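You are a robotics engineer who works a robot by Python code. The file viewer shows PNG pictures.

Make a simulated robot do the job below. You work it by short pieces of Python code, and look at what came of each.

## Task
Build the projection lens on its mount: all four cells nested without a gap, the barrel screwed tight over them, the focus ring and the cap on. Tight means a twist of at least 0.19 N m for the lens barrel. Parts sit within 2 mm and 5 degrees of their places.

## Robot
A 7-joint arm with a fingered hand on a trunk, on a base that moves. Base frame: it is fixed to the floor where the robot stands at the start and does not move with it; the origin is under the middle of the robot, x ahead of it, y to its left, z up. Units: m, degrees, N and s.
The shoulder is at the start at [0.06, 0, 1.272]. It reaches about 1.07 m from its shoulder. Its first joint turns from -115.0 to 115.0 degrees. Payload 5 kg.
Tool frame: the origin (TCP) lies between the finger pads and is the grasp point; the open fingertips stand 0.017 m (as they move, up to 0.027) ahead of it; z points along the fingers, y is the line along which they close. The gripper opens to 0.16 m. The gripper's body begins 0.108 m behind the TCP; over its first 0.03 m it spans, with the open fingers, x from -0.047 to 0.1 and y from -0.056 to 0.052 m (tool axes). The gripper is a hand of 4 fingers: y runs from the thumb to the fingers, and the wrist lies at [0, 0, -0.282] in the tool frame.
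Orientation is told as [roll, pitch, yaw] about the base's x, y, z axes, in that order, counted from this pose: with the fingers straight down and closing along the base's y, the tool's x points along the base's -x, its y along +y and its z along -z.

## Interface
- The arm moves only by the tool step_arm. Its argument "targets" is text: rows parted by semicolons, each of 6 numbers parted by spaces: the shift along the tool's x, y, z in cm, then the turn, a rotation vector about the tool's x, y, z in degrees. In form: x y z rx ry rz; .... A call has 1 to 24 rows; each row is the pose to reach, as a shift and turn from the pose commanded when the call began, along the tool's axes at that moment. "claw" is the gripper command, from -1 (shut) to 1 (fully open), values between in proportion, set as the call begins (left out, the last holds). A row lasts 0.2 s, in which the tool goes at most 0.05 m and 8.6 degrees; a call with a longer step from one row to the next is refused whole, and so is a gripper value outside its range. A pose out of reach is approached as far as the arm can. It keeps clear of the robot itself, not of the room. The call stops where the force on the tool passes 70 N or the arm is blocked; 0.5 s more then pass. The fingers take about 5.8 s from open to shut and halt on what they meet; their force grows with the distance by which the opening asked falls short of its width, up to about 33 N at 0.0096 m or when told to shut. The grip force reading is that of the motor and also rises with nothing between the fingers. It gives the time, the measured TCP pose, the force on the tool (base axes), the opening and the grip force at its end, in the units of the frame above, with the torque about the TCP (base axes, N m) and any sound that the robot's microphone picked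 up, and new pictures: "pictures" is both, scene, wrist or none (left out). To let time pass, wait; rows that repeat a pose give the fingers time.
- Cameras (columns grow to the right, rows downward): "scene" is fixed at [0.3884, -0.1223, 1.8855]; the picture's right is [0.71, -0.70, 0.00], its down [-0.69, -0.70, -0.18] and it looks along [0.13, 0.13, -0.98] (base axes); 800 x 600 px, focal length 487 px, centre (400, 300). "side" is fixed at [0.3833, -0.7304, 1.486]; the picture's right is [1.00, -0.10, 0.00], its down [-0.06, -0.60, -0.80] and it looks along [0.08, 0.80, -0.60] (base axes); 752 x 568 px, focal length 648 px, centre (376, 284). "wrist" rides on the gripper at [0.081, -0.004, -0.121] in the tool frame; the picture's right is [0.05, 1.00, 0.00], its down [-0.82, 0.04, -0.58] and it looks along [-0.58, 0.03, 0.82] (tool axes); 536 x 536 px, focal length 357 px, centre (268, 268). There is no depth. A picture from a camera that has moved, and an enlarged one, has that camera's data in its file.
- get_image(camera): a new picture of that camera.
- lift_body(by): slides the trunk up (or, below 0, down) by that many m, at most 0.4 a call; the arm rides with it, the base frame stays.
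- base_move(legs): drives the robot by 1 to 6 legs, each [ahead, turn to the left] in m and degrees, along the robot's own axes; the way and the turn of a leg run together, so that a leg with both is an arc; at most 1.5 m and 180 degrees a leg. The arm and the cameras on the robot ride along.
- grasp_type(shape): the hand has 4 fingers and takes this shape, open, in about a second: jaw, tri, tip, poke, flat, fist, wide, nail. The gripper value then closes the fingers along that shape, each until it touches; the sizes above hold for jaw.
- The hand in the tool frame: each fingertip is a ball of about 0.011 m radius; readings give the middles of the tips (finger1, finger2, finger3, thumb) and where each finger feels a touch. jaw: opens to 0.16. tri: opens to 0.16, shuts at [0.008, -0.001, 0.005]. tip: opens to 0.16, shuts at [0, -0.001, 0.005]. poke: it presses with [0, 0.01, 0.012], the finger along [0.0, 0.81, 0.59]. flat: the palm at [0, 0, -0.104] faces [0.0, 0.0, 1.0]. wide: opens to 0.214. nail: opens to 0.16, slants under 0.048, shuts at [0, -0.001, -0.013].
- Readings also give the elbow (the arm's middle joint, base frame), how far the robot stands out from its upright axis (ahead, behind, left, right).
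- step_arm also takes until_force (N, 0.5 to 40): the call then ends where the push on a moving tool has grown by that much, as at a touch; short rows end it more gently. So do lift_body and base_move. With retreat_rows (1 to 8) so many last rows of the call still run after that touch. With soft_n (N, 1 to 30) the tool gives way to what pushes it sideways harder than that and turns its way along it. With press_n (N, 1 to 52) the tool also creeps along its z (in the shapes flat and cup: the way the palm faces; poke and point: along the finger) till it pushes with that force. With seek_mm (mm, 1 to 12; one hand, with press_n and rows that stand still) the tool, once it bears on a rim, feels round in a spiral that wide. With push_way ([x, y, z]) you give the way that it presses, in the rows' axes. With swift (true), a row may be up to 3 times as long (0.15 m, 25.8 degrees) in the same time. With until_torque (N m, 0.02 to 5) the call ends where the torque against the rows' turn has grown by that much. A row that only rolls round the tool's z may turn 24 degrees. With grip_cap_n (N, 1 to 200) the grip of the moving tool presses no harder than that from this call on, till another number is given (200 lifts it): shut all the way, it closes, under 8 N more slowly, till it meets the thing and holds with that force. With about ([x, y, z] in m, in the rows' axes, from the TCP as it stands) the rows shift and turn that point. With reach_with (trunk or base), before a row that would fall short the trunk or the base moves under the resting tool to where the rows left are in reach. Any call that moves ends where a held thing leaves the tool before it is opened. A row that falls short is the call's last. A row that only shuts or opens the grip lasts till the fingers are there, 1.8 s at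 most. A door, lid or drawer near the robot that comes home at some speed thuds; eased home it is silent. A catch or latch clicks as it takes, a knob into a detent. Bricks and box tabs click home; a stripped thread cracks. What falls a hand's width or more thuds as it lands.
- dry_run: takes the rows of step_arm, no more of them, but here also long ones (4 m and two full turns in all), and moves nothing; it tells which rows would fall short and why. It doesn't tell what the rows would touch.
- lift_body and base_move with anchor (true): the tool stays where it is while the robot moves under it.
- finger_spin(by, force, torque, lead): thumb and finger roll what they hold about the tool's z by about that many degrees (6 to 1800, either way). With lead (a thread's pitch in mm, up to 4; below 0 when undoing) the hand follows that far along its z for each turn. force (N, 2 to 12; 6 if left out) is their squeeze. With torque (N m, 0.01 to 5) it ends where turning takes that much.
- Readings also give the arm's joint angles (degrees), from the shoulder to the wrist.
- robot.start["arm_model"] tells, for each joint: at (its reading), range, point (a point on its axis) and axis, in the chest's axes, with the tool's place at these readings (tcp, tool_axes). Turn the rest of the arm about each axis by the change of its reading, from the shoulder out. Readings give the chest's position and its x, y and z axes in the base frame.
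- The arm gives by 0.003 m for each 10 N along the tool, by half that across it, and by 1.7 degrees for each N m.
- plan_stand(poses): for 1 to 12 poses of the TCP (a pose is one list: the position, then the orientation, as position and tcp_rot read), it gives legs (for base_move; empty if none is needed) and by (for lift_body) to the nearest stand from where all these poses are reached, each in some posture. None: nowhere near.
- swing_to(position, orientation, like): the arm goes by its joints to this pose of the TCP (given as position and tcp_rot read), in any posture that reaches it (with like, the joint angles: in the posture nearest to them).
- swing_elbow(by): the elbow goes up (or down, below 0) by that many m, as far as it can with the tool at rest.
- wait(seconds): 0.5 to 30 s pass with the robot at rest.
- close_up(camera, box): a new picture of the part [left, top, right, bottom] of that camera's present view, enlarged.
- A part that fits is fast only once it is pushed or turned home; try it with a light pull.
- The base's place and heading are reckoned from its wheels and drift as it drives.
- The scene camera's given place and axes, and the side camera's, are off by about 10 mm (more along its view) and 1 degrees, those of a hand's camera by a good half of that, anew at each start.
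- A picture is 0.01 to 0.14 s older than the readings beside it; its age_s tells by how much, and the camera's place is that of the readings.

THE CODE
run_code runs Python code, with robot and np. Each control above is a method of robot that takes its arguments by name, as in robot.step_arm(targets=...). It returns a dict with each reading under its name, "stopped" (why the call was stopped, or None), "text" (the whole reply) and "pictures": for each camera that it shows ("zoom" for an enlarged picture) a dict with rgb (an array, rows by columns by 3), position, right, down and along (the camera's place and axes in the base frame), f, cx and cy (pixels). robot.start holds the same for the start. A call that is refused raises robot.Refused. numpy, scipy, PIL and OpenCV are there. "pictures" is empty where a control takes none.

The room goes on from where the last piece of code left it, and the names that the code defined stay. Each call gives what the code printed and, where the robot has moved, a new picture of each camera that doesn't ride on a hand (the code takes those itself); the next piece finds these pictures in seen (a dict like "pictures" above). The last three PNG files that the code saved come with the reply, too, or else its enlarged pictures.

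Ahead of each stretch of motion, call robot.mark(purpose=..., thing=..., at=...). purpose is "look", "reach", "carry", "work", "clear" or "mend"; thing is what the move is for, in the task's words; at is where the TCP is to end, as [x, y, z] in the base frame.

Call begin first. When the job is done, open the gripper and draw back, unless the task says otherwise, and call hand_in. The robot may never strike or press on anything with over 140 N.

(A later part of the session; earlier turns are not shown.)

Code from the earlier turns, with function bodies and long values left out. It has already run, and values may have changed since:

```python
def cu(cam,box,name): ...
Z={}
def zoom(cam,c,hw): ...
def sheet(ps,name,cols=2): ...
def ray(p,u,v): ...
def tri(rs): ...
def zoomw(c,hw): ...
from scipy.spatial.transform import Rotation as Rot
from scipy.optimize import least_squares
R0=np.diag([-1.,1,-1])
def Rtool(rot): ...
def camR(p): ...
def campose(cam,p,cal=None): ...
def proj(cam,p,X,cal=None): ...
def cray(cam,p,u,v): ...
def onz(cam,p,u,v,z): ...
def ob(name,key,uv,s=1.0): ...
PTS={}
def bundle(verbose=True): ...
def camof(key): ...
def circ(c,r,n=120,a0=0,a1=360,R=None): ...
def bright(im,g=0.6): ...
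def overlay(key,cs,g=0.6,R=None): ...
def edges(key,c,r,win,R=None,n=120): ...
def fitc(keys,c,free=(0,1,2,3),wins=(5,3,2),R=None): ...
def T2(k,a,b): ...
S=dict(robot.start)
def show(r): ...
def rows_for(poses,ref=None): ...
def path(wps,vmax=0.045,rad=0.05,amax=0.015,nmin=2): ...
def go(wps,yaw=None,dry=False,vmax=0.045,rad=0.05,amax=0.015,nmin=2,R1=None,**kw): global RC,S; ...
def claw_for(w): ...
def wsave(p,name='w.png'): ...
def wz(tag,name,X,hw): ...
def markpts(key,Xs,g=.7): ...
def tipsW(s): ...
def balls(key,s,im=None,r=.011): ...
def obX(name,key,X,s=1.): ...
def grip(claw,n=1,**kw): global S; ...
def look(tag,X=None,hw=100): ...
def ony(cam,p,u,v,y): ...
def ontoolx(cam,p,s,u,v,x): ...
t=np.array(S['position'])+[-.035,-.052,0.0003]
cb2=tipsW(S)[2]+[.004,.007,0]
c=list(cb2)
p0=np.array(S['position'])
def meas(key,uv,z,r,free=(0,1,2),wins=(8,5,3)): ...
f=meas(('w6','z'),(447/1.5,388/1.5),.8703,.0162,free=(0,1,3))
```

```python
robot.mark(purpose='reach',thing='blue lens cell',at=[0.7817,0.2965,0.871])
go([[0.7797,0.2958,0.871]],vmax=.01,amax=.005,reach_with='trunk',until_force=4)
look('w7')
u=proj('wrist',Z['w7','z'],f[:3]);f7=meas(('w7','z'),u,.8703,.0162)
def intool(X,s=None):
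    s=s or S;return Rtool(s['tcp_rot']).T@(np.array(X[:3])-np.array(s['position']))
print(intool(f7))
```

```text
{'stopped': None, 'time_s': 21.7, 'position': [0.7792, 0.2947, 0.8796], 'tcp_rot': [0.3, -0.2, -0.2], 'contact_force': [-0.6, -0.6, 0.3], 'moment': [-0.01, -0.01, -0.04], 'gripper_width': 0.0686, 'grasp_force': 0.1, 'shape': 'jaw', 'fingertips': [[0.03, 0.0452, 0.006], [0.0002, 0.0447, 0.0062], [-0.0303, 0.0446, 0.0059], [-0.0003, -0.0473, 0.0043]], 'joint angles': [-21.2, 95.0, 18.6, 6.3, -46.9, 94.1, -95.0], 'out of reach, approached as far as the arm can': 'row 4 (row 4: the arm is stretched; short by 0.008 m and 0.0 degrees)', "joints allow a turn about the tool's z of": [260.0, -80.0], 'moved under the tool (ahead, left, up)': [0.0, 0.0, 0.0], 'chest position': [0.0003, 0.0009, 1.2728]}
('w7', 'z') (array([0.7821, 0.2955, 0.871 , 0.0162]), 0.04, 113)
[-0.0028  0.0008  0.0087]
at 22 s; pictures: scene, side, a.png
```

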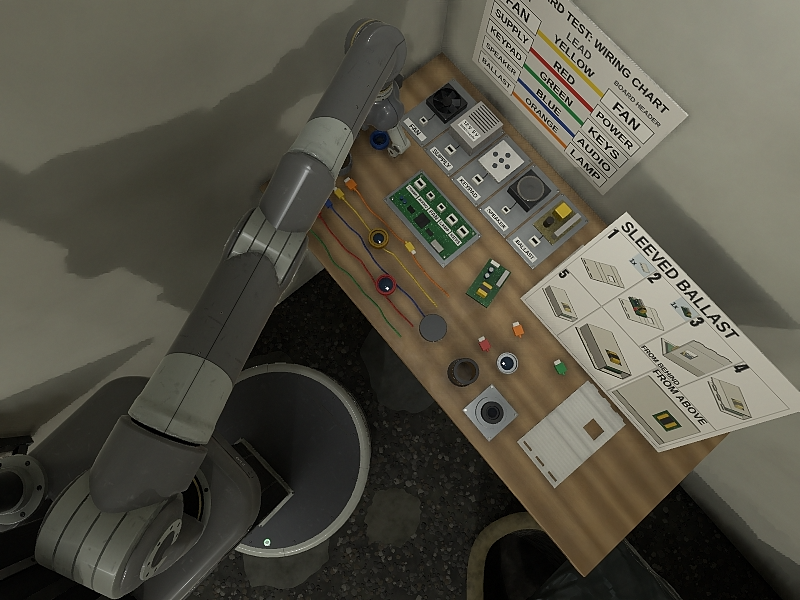

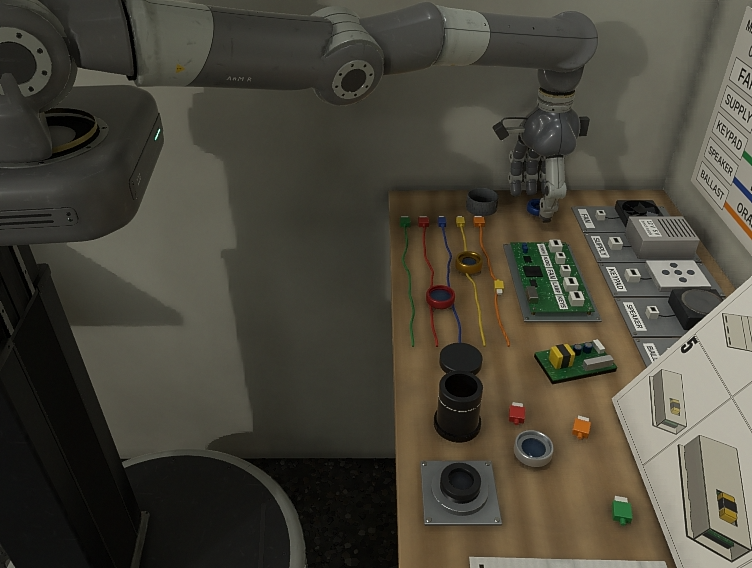

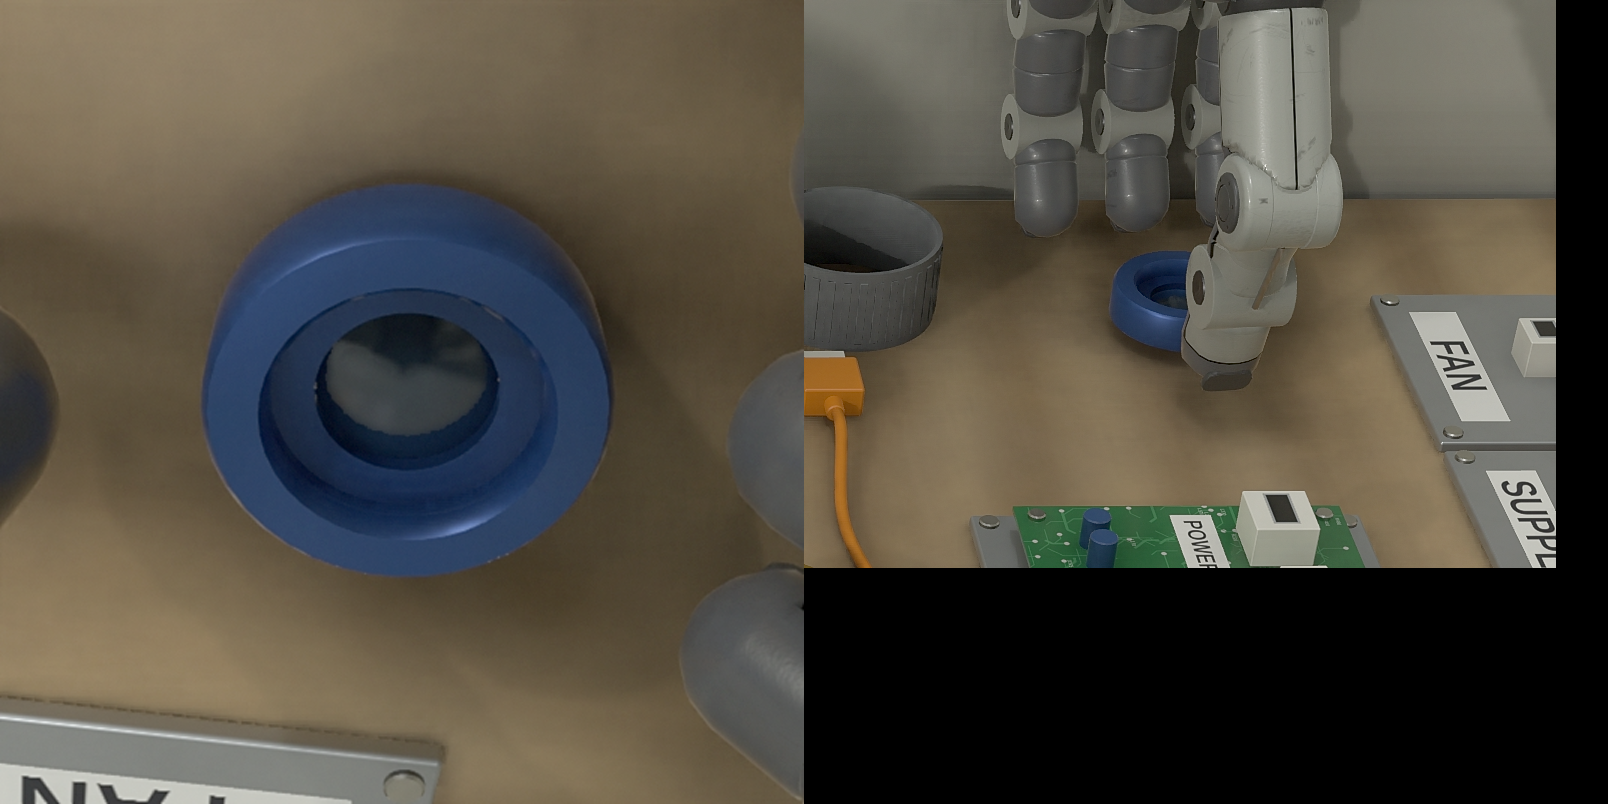

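```python
S=robot.lift_body(by=-0.05,anchor=True);show(S)
look('w8')
u=proj('wrist',Z['w8','z'],f[:3]);f7=meas(('w8','z'),u,.8703,.0162);print(intool(f7))
print(robot.dry_run(targets='0 0 0 0 0 0')['text']);print(tipsW(S))
```

```text
{'stopped': None, 'time_s': 23.0, 'position': [0.7799, 0.2958, 0.8801], 'tcp_rot': [0.3, -0.1, -0.2], 'contact_force': [0.1, -0.1, -0.2], 'moment': [-0.01, 0.01, -0.01], 'gripper_width': 0.0686, 'grasp_force': 0.0, 'shape': 'jaw', 'fingertips': [[0.03, 0.0452, 0.006], [0.0002, 0.0447, 0.0062], [-0.0303, 0.0446, 0.0059], [-0.0003, -0.0473, 0.0043]], 'joint angles': [-21.9, 94.8, 14.0, 2.3, -44.4, 99.5, -98.0], 'out of reach, approached as far as the arm can': 'row 1', 'chest position': [0.0008, -0.001, 1.2427]}
('w8', 'z') (array([0.7825, 0.2964, 0.8693, 0.0162]), 0.07, 112)
[-0.0026  0.0006  0.0108]
every row is in reach
fingertips at the last pose, as now bent (base frame): [[0.75, 0.34, 0.874], [0.78, 0.34, 0.874], [0.81, 0.34, 0.874], [0.78, 0.248, 0.876]]
[[0.7501 0.3411 0.8743]
 [0.7799 0.3405 0.8741]
 [0.8104 0.3403 0.8745]
 [0.78   0.2485 0.8756]]
at 23 s; pictures: scene, side, a.png
```

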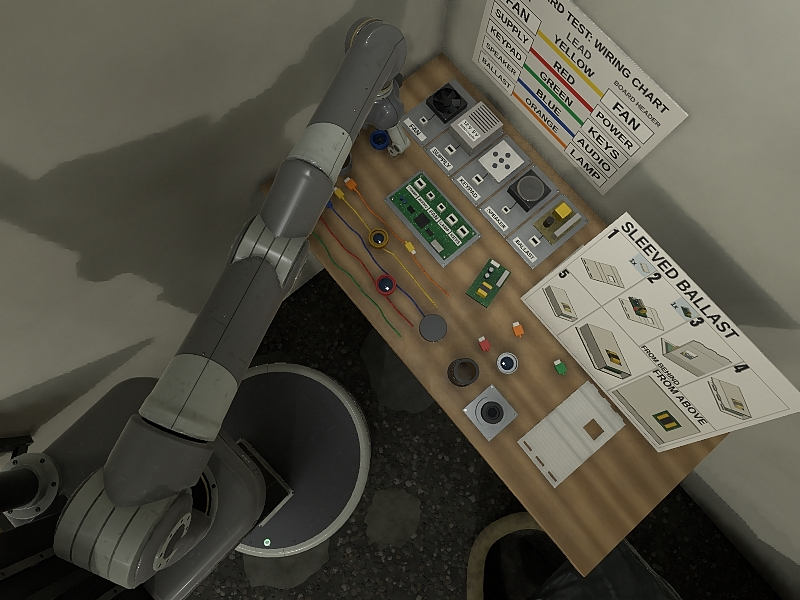

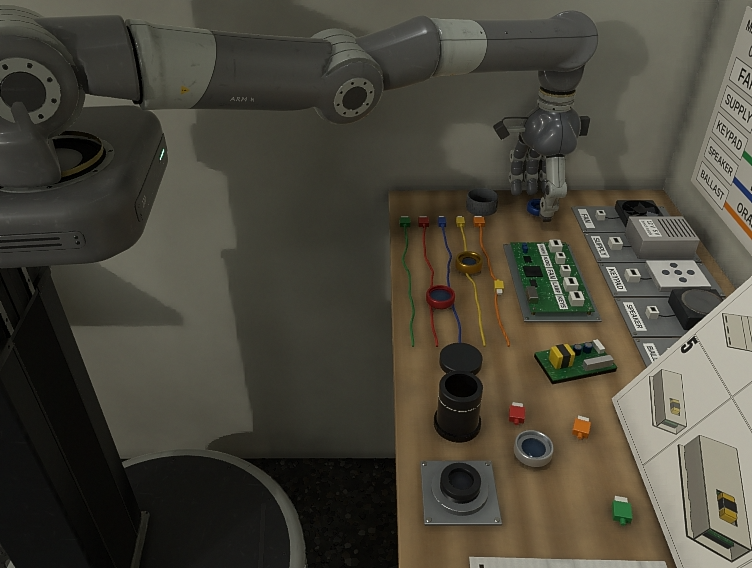

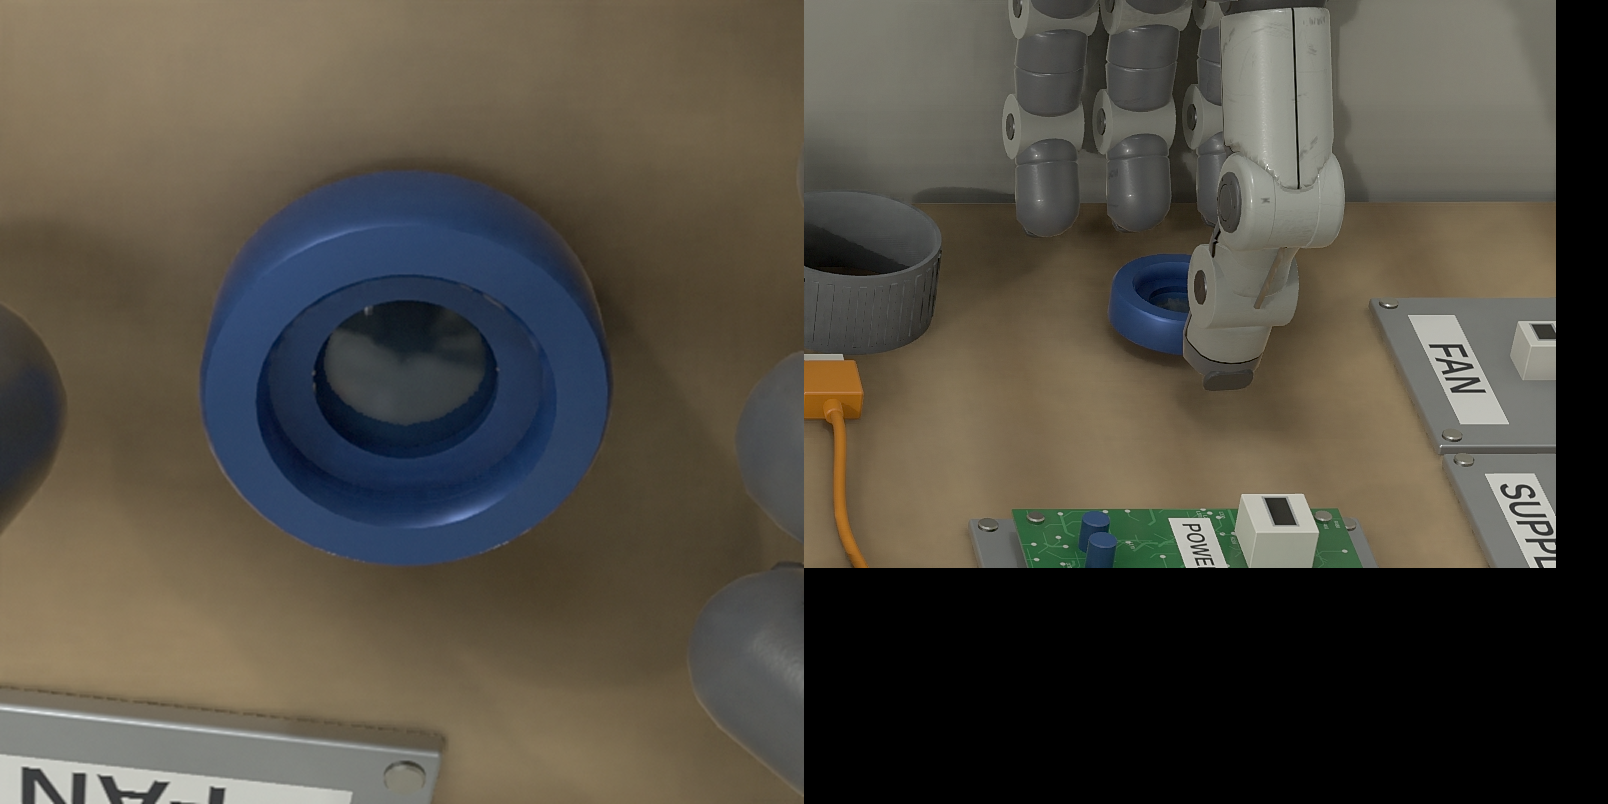

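```python
S=robot.lift_body(by=-0.0102,until_force=5);show(S)
look('w9')
u=proj('wrist',Z['w9','z'],f7[:3]);f9=meas(('w9','z'),u,.8697,.0162);it=intool(f9);print(it)
if abs(it[0])<.004 and abs(it[1])<.005 and abs(it[2])<.0025:
    grip(-1,grip_cap_n=10)
    look('w10');u=proj('wrist',Z['w10','z'],f7[:3]+[-.001,-.002,0]);f9=meas(('w10','z'),u,.8697,.0162,wins=(12,8,5,3));print(intool(f9))
```

```text
{'stopped': None, 'time_s': 24.2, 'position': [0.78, 0.2942, 0.8692], 'tcp_rot': [0.3, 0.0, -0.1], 'contact_force': [0.5, -0.4, 0.1], 'moment': [0.0, 0.03, -0.02], 'gripper_width': 0.0686, 'grasp_force': 0.0, 'shape': 'jaw', 'fingertips': [[0.03, 0.0452, 0.006], [0.0002, 0.0447, 0.0062], [-0.0303, 0.0446, 0.0059], [-0.0003, -0.0473, 0.0043]], 'joint angles': [-21.9, 95.0, 15.8, 1.7, -46.5, 100.1, -98.4], 'chest position': [0.0004, 0.0, 1.2307]}
('w9', 'z') (array([0.7825, 0.2959, 0.8707, 0.0162]), 0.23, 113)
[-0.0025  0.0017 -0.0014]
{'stopped': None, 'time_s': 27.3, 'position': [0.7801, 0.2943, 0.8691], 'tcp_rot': [0.3, -0.1, -0.1], 'contact_force': [0.1, 0.2, 0.9], 'mean force': [0.23, 0.07, 0.24], 'moment': [-0.01, -0.03, -0.01], 'gripper_width': 0.0255, 'grasp_force': 7.2, 'shape': 'jaw', 'fingertips': [[0.0307, 0.0074, 0.0049], [0.0001, 0.0313, 0.0056], [-0.0293, 0.0082, 0.0068], [-0.0005, -0.032, 0.0039]], 'touch': [[0.0216, 0.007, 0.005], [-0.0008, 0.0216, 0.0081], [-0.0217, 0.0047, 0.0076], [0.0, -0.0223, 0.0065]], 'joint angles': [-22.0, 95.1, 15.8, 1.4, -46.5, 100.2, -98.5], "joints allow a turn about the tool's z of": [270.0, -80.0], 'chest position': [0.0004, 0.0, 1.2307]}
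('w10', 'z') (array([0.7802, 0.295 , 0.8708, 0.0162]), 0.23, 113)
[-0.0001  0.0007 -0.0017]
at 27 s; pictures: scene, side, a.png
```

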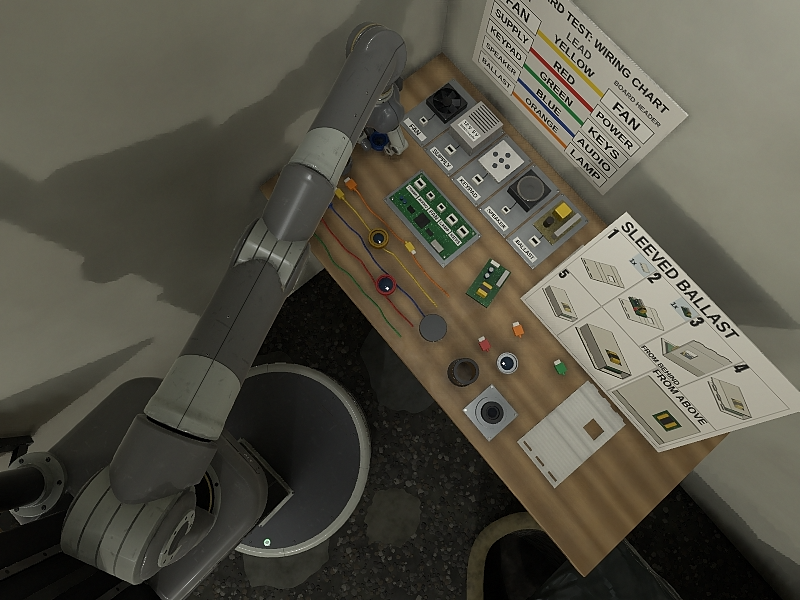

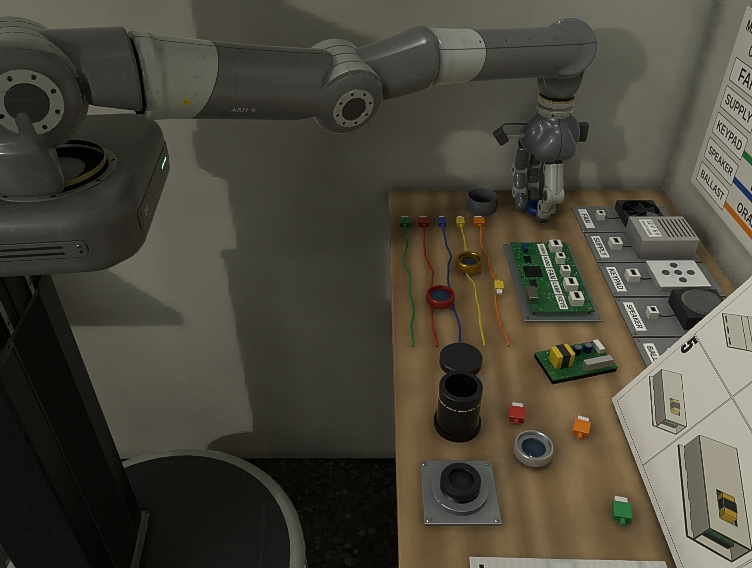

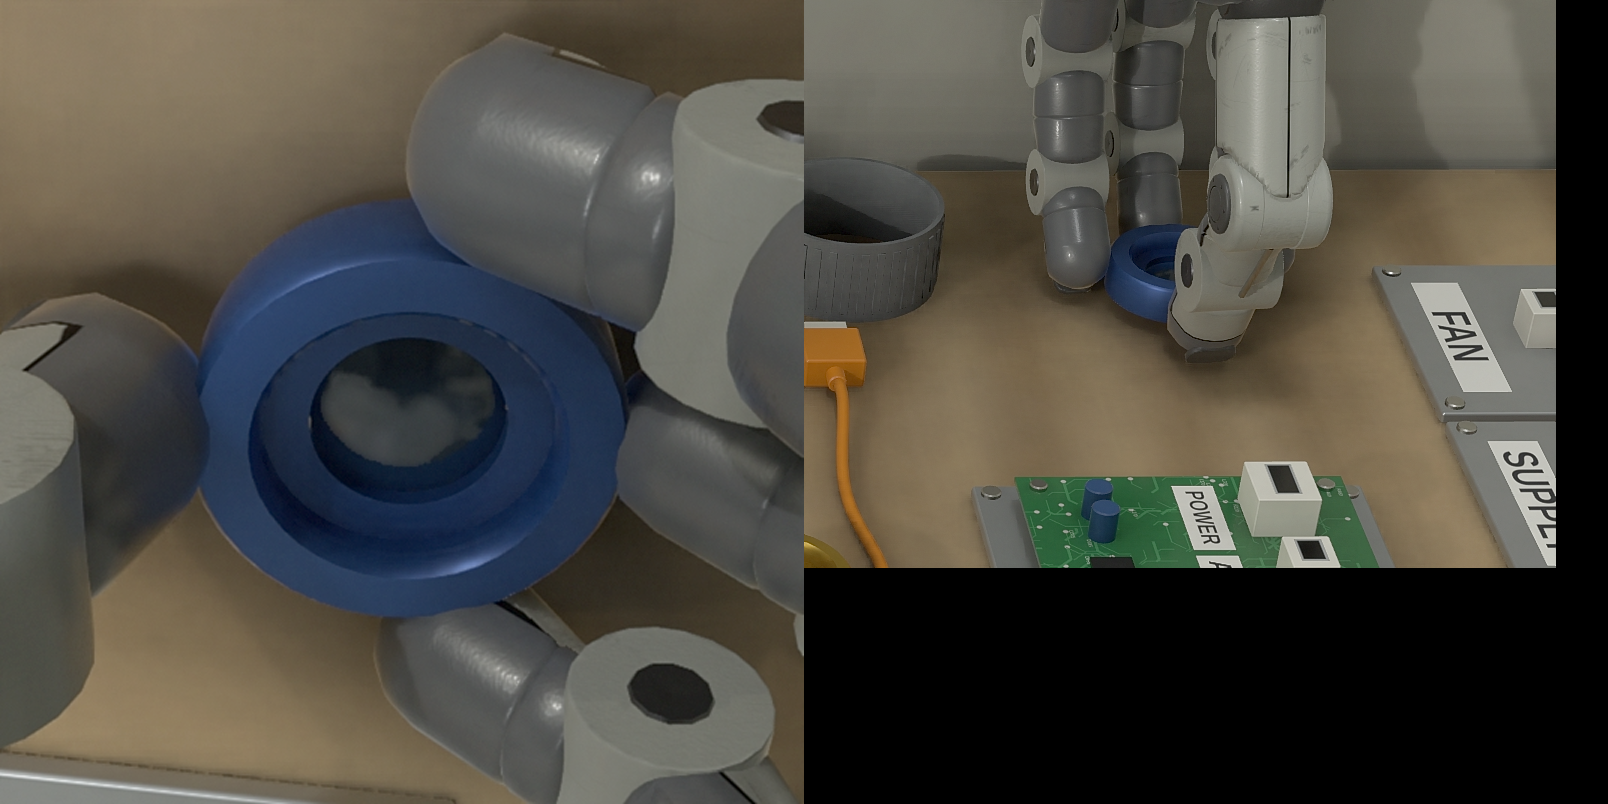

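```python
M=PTS['mount'].copy()
robot.mark(purpose='carry',thing='blue lens cell',at=[float(M[0]),float(M[1]),0.891])
p0=np.array(S['position'])
go([p0+[-.02,-.02,.105],[M[0],M[1],.98],[M[0],M[1],.935]],rad=.05)
look('w11',np.array(S['position'])-[0,0,.03],120)
```

```text
{'stopped': None, 'time_s': 28.0, 'position': [0.7795, 0.2944, 0.8788], 'tcp_rot': [-0.1, 0.3, -0.1], 'contact_force': [0.7, 0.8, -0.6], 'moment': [-0.01, -0.04, -0.03], 'gripper_width': 0.0262, 'grasp_force': 7.2, 'shape': 'jaw', 'fingertips': [[0.0307, 0.0074, 0.0049], [0.0001, 0.0313, 0.0056], [-0.0293, 0.0082, 0.0068], [-0.0005, -0.032, 0.0039]], 'touch': [[0.0207, 0.0067, 0.005], [-0.0001, 0.0225, 0.0071], [-0.0221, 0.0046, 0.0073], [-0.0002, -0.0226, 0.0058]], 'joint angles': [-21.8, 93.7, 15.4, 3.0, -46.7, 100.9, -98.5], 'out of reach, approached as far as the arm can': 'row 2 (row 2: joint 4 at its end (1 is at the shoulder); short by 0.026 m and 0.0 degrees)', "joints allow a turn about the tool's z of": [270.0, -80.0], 'chest position': [0.0006, 0.0002, 1.2307]}
at 28 s; pictures: scene, side, a.png
```

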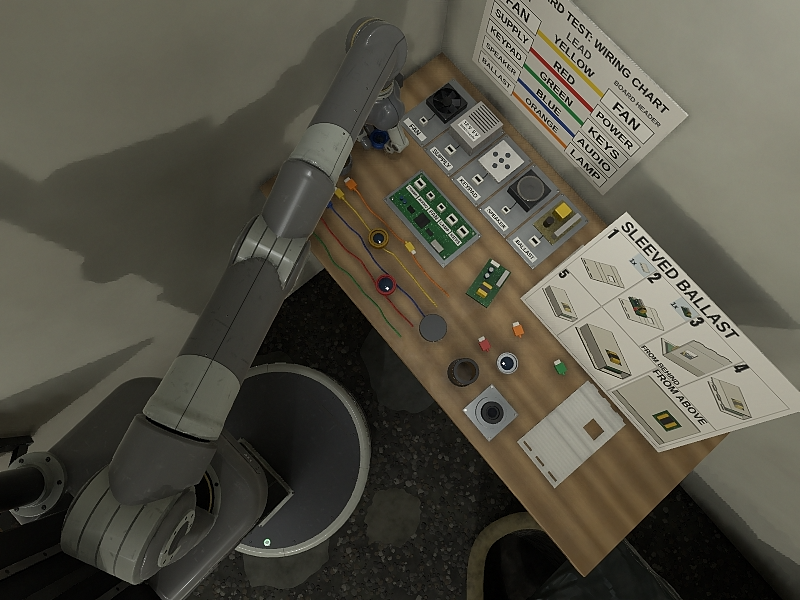

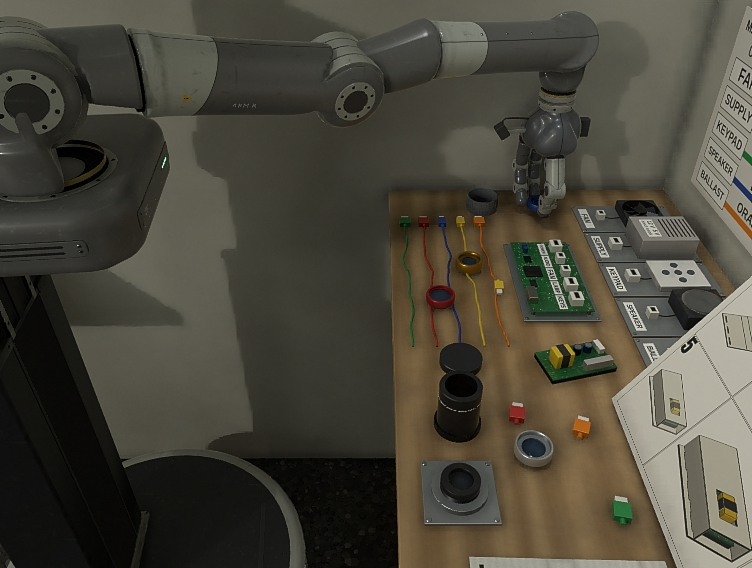

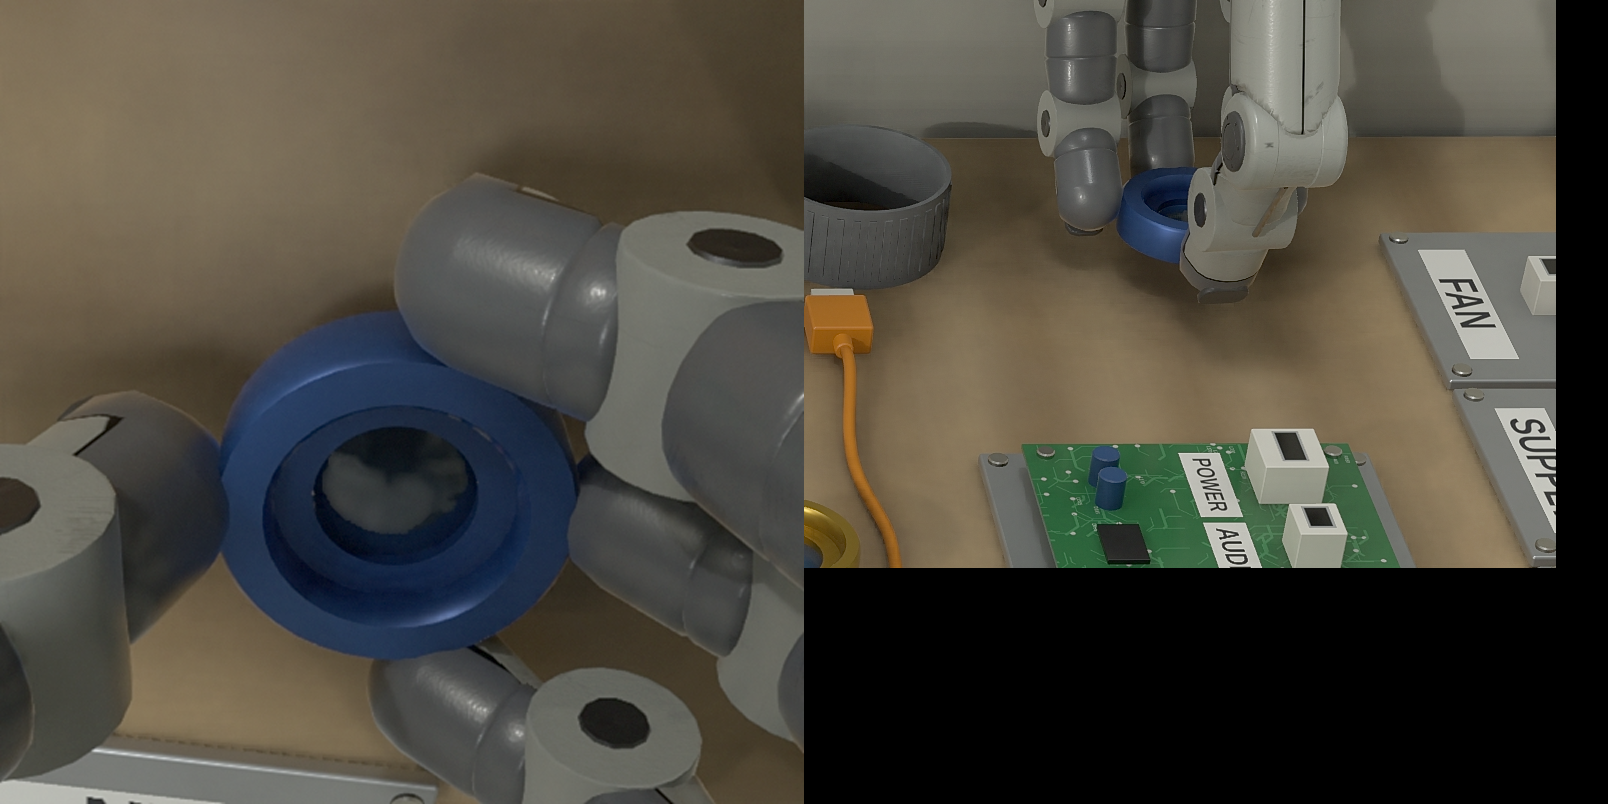

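```python
am=robot.start['arm_model']
def fk(q,chest=None):
    R=np.eye(3);t=np.zeros(3);pts=[]
    for i in range(7):
        a=np.array(am['axis'][i]);a/=np.linalg.norm(a);p=np.array(am['point'][i]);pts.append(R@p+t)
        Ri=Rot.from_rotvec(a*np.radians(q[i]-am['at'][i])).as_matrix()
        t=t+R@(p-Ri@p);R=R@Ri
    c=np.array(S['chest position'] if chest is None else chest)
    return R@np.array(am['tcp'])+t+c,R@np.array(am['tool_axes']).T,np.array(pts)+c
q=np.array(S['joint angles']);print(fk(q)[0],S['position'])
for e in(2,3,4,6,8,10,12,14,16,20,30):
    qq=q.copy();qq[3]=e;P=fk(qq)[2];print(e,np.linalg.norm(P[5]-P[1]))
def ik(p,R,q0,chest=None):
    def res(q):
        a,b,_=fk(q,chest);return np.r_[(a-p)*1000,np.degrees(Rot.from_matrix(R.T@b).as_rotvec())*10,(q-q0)*.002*np.array([1,1,10,1,1,1,1])]
    return least_squares(res,q0).x
for tgt in([.74,.25,.98],[.70,.18,.98],[M[0],M[1],.98]):
    q1=ik(np.array(tgt),R0,np.array([-14.1,73.6,17.1,42.6,-40,77.6,-85.2]));print(tgt,q1)
    for s in np.linspace(0,1,9):
        a,b,_=fk(q+(q1-q)*s);print('   ',a,np.degrees(Rot.from_matrix(b@R0.T).as_rotvec()).round(1))
for t in['0 0 -1 0 0 0; 0 0 -2 0 0 0; 0 0 -4 0 0 0','-0.1 0 -0.5 0 0 0; -0.25 0 -1 0 0 0; -0.4 0 -2 0 0 0; -0.3 0 -4 0 0 0; 1 -1 -7 0 0 0']:
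    print(robot.dry_run(targets=t)['text'])
```

```text
[0.7798 0.2936 0.8786] [0.7795, 0.2944, 0.8788]
2 0.7811347234909422
3 0.7816762500414364
4 0.7821582526050541
6 0.7829435434556052
8 0.7834903567911464
10 0.7837985260163324
12 0.7838679572425645
14 0.7836986293165319
16 0.7832905938266422
20 0.781758970101312
30 0.7737701253424556
[0.74, 0.25, 0.98] [-12.1045  60.1067  17.1228  56.5049 -38.07    77.2252 -84.0047]
    [0.7798 0.2936 0.8786] [-0.2  0.3 -0.1]
    [0.7839 0.2914 0.8914] [-0.1  0.4  0. ]
    [0.7855 0.2883 0.9046] [-0.   0.4  0.1]
    [0.7845 0.2843 0.9178] [0.  0.4 0.2]
    [0.7808 0.2794 0.9311] [0.1 0.4 0.2]
    [0.7745 0.2735 0.9441] [0.1 0.3 0.2]
    [0.7656 0.2667 0.9567] [0.1 0.2 0.2]
    [0.7541 0.2588 0.9687] [0.1 0.1 0.1]
    [0.74 0.25 0.98] [-0.  0.  0.]
[0.7, 0.18, 0.98] [ -5.2054  50.421   17.146   75.5729 -33.8509  66.0479 -82.7357]
    [0.7798 0.2936 0.8786] [-0.2  0.3 -0.1]
    [0.7867 0.2844 0.8922] [-0.1  0.4  0.2]
    [0.7889 0.2737 0.9062] [-0.1  0.4  0.5]
    [0.7862 0.2615 0.9202] [0.  0.4 0.7]
    [0.7787 0.2478 0.934 ] [0.1 0.3 0.9]
    [0.7662 0.2327 0.9472] [0.1 0.3 0.9]
    [0.7489 0.2163 0.9594] [0.1 0.2 0.7]
    [0.7268 0.1987 0.9705] [0.1 0.1 0.5]
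    [0.7  0.18 0.98] [-0.  0.  0.]
[np.float64(0.5110400959404259), np.float64(-0.29671893285369616), 0.98] [  46.9341   35.1398   17.0762  104.4278  -27.4679   49.557  -125.0652]
    [0.7798 0.2936 0.8786] [-0.2  0.3 -0.1]
    [0.8123 0.2063 0.8944] [-0.1  0.4  0.9]
    [0.8249 0.1145 0.9107] [0.  0.4 1.7]
    [0.8169 0.0226 0.9268] [0.2 0.3 2.3]
    [ 0.7886 -0.0653  0.9418] [0.3 0.1 2.6]
    [ 0.7413 -0.1449  0.9552] [ 0.3 -0.1  2.5]
    [ 0.677  -0.2122  0.9662] [ 0.3 -0.2  2.1]
    [ 0.599  -0.2637  0.9746] [ 0.2 -0.2  1.3]
    [ 0.511  -0.2967  0.98  ] [-0.  0. -0.]
every row is in reach
fingertips at the last pose, as now bent (base frame): [[0.75, 0.302, 0.914], [0.78, 0.325, 0.913], [0.81, 0.302, 0.912], [0.78, 0.262, 0.915]]
every row is in reach
fingertips at the last pose, as now bent (base frame): [[0.74, 0.292, 0.944], [0.77, 0.315, 0.943], [0.8, 0.292, 0.942], [0.77, 0.252, 0.945]]
at 28 s; pictures: scene, side
```

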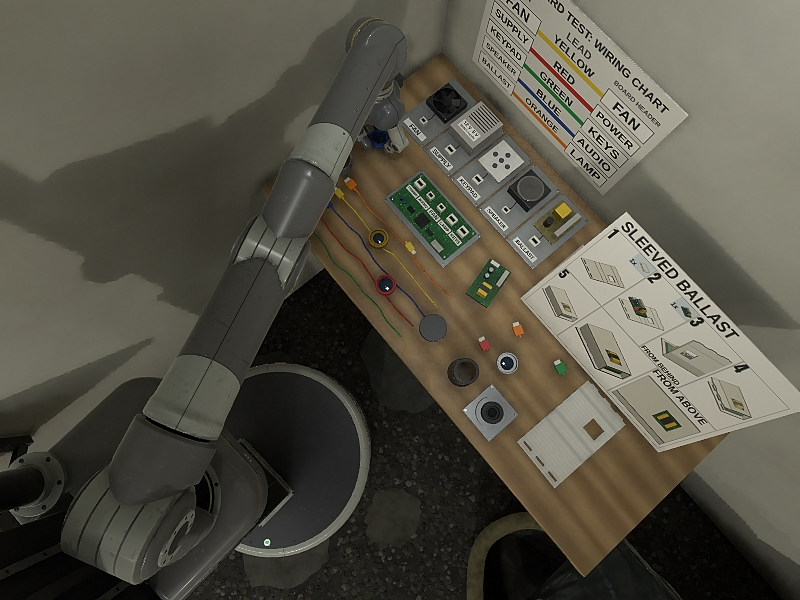

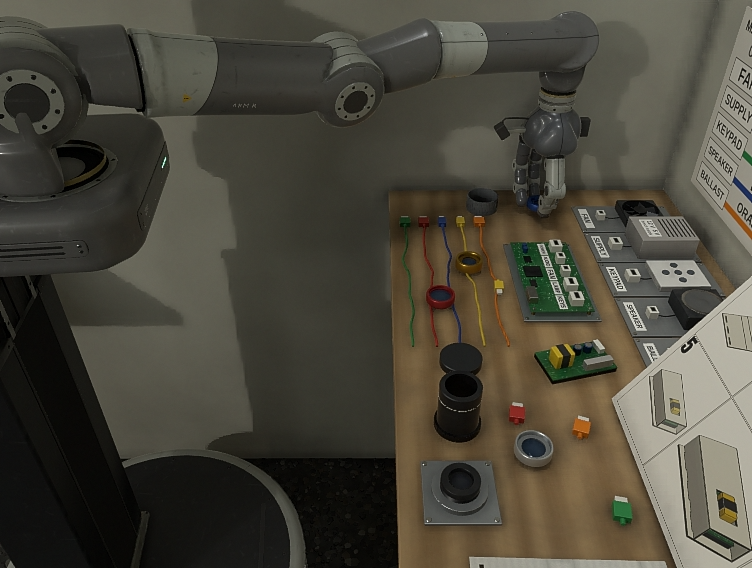

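```python
robot.mark(purpose='carry',thing='blue lens cell',at=[float(M[0]),float(M[1]),0.891])
S=robot.swing_to(position=[.70,.18,.98],orientation=[0,0,0],like=[-5.2,50.4,17.1,75.6,-33.9,66.0,-82.7]);show(S)
RC=Rtool([0,0,0])
if S['stopped'] is None and S['joint angles'][3]>40 and S.get('touch'):
    go([[M[0],M[1],.98],[M[0],M[1],.935]],rad=.04)
look('w11',np.array(S['position'])-[0,0,.03],120)
```

```text
{'stopped': None, 'time_s': 31.4, 'position': [0.7002, 0.1801, 0.9792], 'tcp_rot': [0.1, -0.1, 0.0], 'contact_force': [-0.2, -1.3, -0.2], 'moment': [0.0, 0.02, -0.02], 'gripper_width': 0.0251, 'grasp_force': 6.5, 'shape': 'jaw', 'fingertips': [[0.0294, 0.0083, 0.0046], [0.0001, 0.0313, 0.0056], [-0.0301, 0.0064, 0.0069], [-0.0005, -0.032, 0.0039]], 'touch': [[0.0209, 0.0069, 0.0049], [0.0001, 0.0228, 0.0083], [-0.0218, 0.0049, 0.0064], [0.0, -0.0216, 0.0068]], 'joint angles': [-4.6, 50.5, 18.1, 75.5, -34.8, 66.2, -82.3], 'chest position': [0.0001, -0.0009, 1.2302]}
{'stopped': None, 'time_s': 34.8, 'position': [0.5109, -0.2968, 0.9334], 'tcp_rot': [0.1, 0.0, 0.0], 'contact_force': [0.3, -0.1, -0.7], 'moment': [-0.04, 0.02, 0.04], 'gripper_width': 0.026, 'grasp_force': 6.6, 'shape': 'jaw', 'fingertips': [[0.03, 0.0082, 0.0057], [0.0001, 0.0313, 0.0056], [-0.0295, 0.006, 0.006], [-0.0005, -0.032, 0.0039]], 'touch': [[0.0211, 0.0065, 0.0049], [0.0004, 0.0224, 0.0087], [-0.0218, 0.0045, 0.0062], [-0.0004, -0.0218, 0.0061]], 'joint angles': [46.2, 39.7, 16.1, 104.7, -28.1, 44.2, -121.9], "joints allow a turn about the tool's z of": [360.0, -70.0], 'chest position': [0.0001, -0.0012, 1.2302]}
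at 35 s; pictures: scene, side, a.png
```

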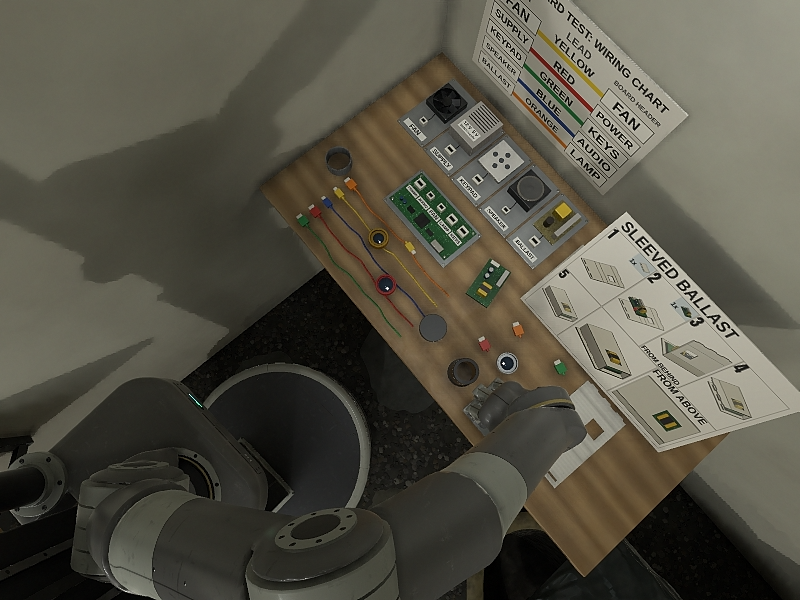

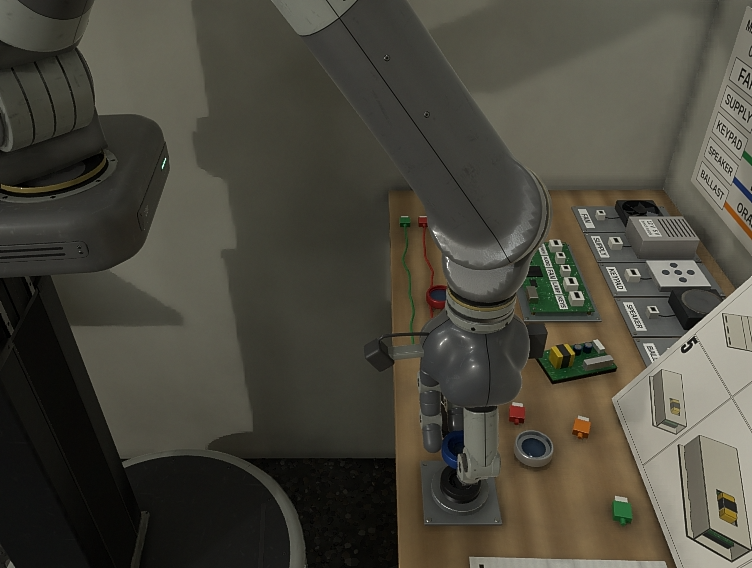

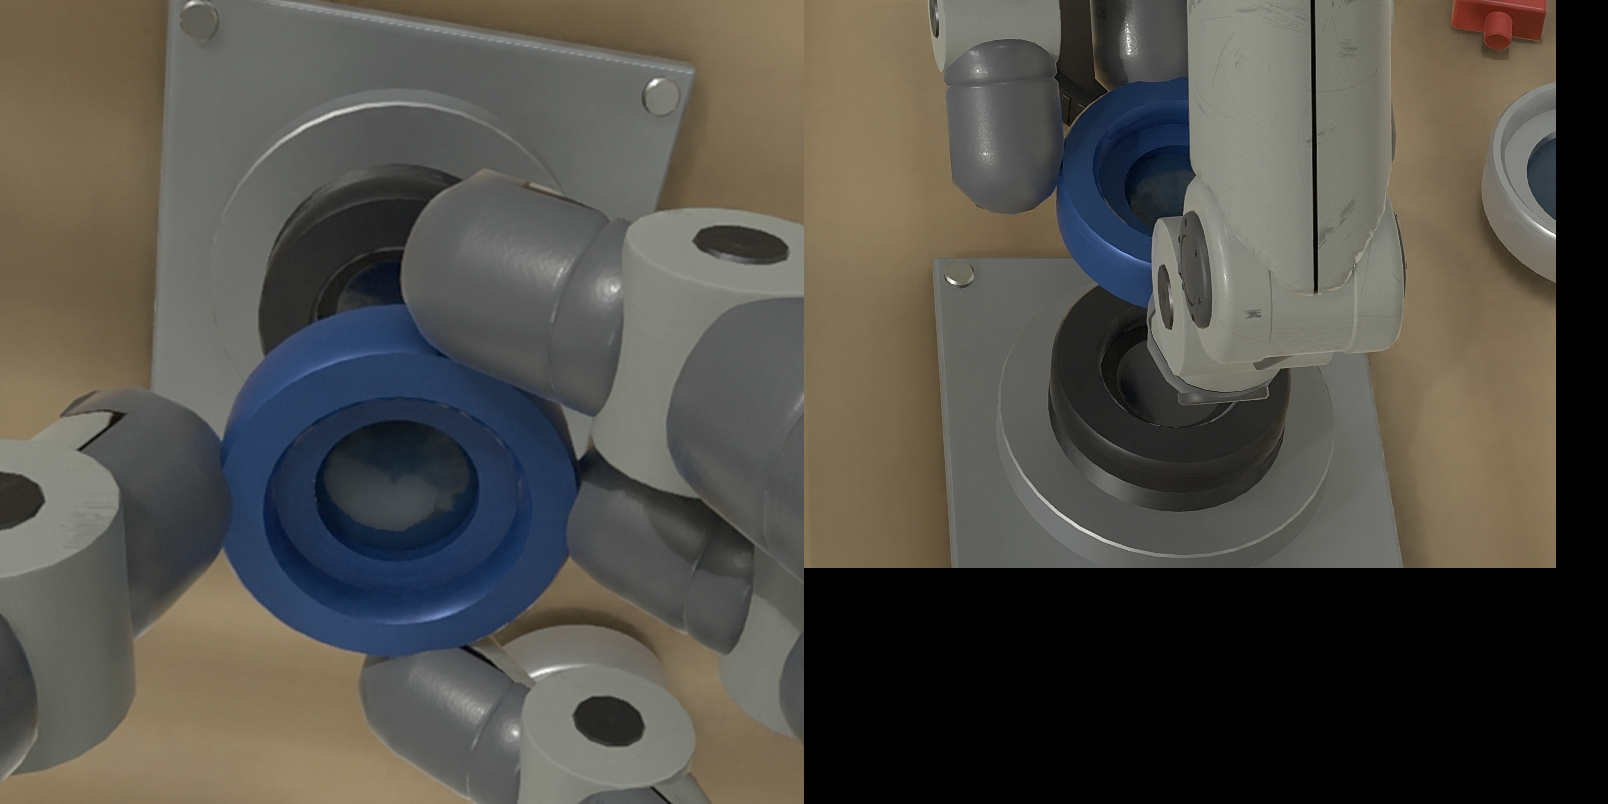

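```python
def fit_tilt(keys,c,wins=(5,3,2),fixr=True):
    x=np.r_[c[:3],0,0,c[3]]
    Rf=lambda x:Rot.from_rotvec([x[3],x[4],0]).as_matrix()
    for win in wins:
        E=[edges(k,x[:3],x[5],win,Rf(x)) for k in keys]
        res=lambda x:np.concatenate([(((proj(camof(k),Z[k],circ(x[:3],x[5],R=Rf(x)))-e[0])*e[1]).sum(1))[e[2]] for k,e in zip(keys,E)]+[[(x[5]-c[3])*(1e6 if fixr else 0)]])
        s=least_squares(res,x,loss='cauchy',f_scale=.7,x_scale=[.001]*3+[.03]*2+[.001]);x=s.x
    print(keys,x[:3],'tilt',np.degrees(x[3:5]).round(1),'r',x[5].round(4),np.median(abs(s.fun)).round(2),len(s.fun))
    return x
key=('w11','z')
for n,u in[('s_mNL',(198,21)),('s_mFL',(661,97))]:
    print(n,onz('wrist',Z[key],u[0]/1.5,u[1]/1.5,PTS[n][2])-PTS[n])
fl=fitc([('side','mount'),('scene','mount'),('w0','mount')],[M[0],M[1],.8655,.032],wins=(8,5,3,2));print('flange',fl)
print('flange wrist',fitc([key],fl[0],free=(0,1),wins=(5,3,2)))
h=meas(key,(397/1.5,510/1.5),S['position'][2]+.0012,.0162)
x=fit_tilt([key],h);print(intool(x))
print(fitc([('side','w11')],h,free=(0,1),wins=(8,5,3)))
sheet([overlay(k,[h,fl[0],list(M)+[.0143]]) for k in(key,('side','w11'))],'a.png')
```

```text
s_mNL [ 0.0002 -0.0009  0.    ]
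s_mFL [ 0.     -0.0011  0.    ]
flange (array([ 0.511 , -0.2969,  0.865 ,  0.0317]), 0.39, 272)
flange wrist (array([ 0.5117, -0.2973,  0.865 ,  0.0317]), 0.28, 44)
('w11', 'z') (array([ 0.5089, -0.2977,  0.9362,  0.0162]), 0.5, 117)
[('w11', 'z')] [ 0.5094 -0.2977  0.9354] tilt [-0.2 -1.7] r 0.0162 0.2 116
[ 0.0015 -0.0009 -0.002 ]
(array([ 0.5091, -0.2971,  0.9362,  0.0162]), 0.41, 66)
at 35 s; pictures: a.png
```

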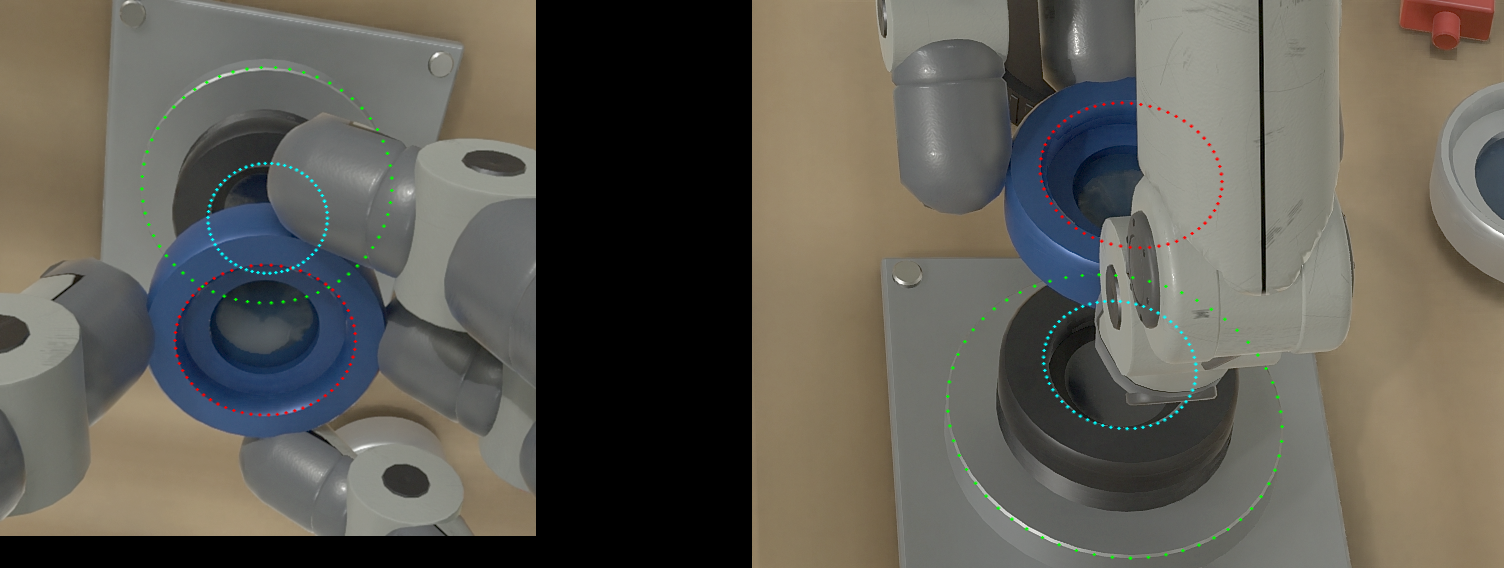

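```python
p0=np.array(S['position']);d=np.array([.0017,0,0])
robot.mark(purpose='carry',thing='blue lens cell',at=(p0+d-[0,0,.0435]).round(4).tolist())
def descend(d,dz,R1=None,slow=.009,step=.0015,force=3,**kw):
    global S,RC
    p0=np.array(S['position']);R1=RC if R1 is None else R1
    rv=Rot.from_matrix(RC.T@R1).as_rotvec();n=max(2,int(np.ceil((dz-slow)/.005)));n=min(n,24-int(round(slow/step)));poses=[]
    for i in range(1,n+1):
        k=min(1,i/max(1,n*.5));poses.append((p0+np.array(d)*k-[0,0,(dz-slow)*i/n],RC@Rot.from_rotvec(rv*k).as_matrix()))
    m=int(round(slow/step))
    for i in range(1,m+1):poses.append((p0+d-[0,0,dz-slow+slow*i/m],R1))
    S=robot.step_arm(targets=rows_for(poses,RC),until_force=force,**kw);RC=R1;show(S)
descend(d,.047,R1=Rtool([0,1.5,0]),slow=.0105)
look('w12',np.array(S['position'])-[0,0,.02],130)
key=('w12','z')
u=proj('wrist',Z[key],np.array(S['position'])+[-.0015,-.001,.002]);h=meas(key,u,S['position'][2]+.002,.0162);x=fit_tilt([key],h);print(intool(x))
print(fitc([('side','w12')],list(x[:3])+[.0162],free=(0,1),wins=(8,5,3)))
```

```text
{'stopped': "stopped in row 15: the force on the tool changed by as much as was asked; the commanded pose now lies on the row's line, as far along as the tool got", 'time_s': 38.4, 'position': [0.5118, -0.297, 0.8897], 'tcp_rot': [0.1, 1.5, 0.0], 'contact_force': [-1.0, -0.9, 1.9], 'moment': [0.03, -0.02, 0.04], 'gripper_width': 0.0257, 'grasp_force': 8.1, 'shape': 'jaw', 'fingertips': [[0.03, 0.0082, 0.0057], [0.0001, 0.0313, 0.0056], [-0.0295, 0.006, 0.006], [-0.0005, -0.032, 0.0039]], 'touch': [[0.0205, 0.0074, 0.0051], [-0.0014, 0.0216, 0.0076], [-0.0223, 0.0052, 0.0062], [0.0001, -0.0215, 0.0049]], 'joint angles': [44.0, 45.3, 14.2, 102.4, -29.4, 41.7, -119.2], "joints allow a turn about the tool's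 z of": [360.0, -70.0], 'chest position': [0.0, -0.0011, 1.2302], 'stopped in row 15': "the force on the tool changed by as much as was asked; the commanded pose now lies on the row's line, as far along as the tool got"}
('w12', 'z') (array([ 0.5108, -0.2965,  0.8907,  0.0162]), 0.2, 110)
[('w12', 'z')] [ 0.5109 -0.2965  0.8905] tilt [ 0.  -0.3] r 0.0162 0.19 110
[ 0.001   0.0005 -0.0008]
(array([ 0.5117, -0.2955,  0.8905,  0.0162]), 0.22, 54)
at 38 s; pictures: scene, side, a.png
```

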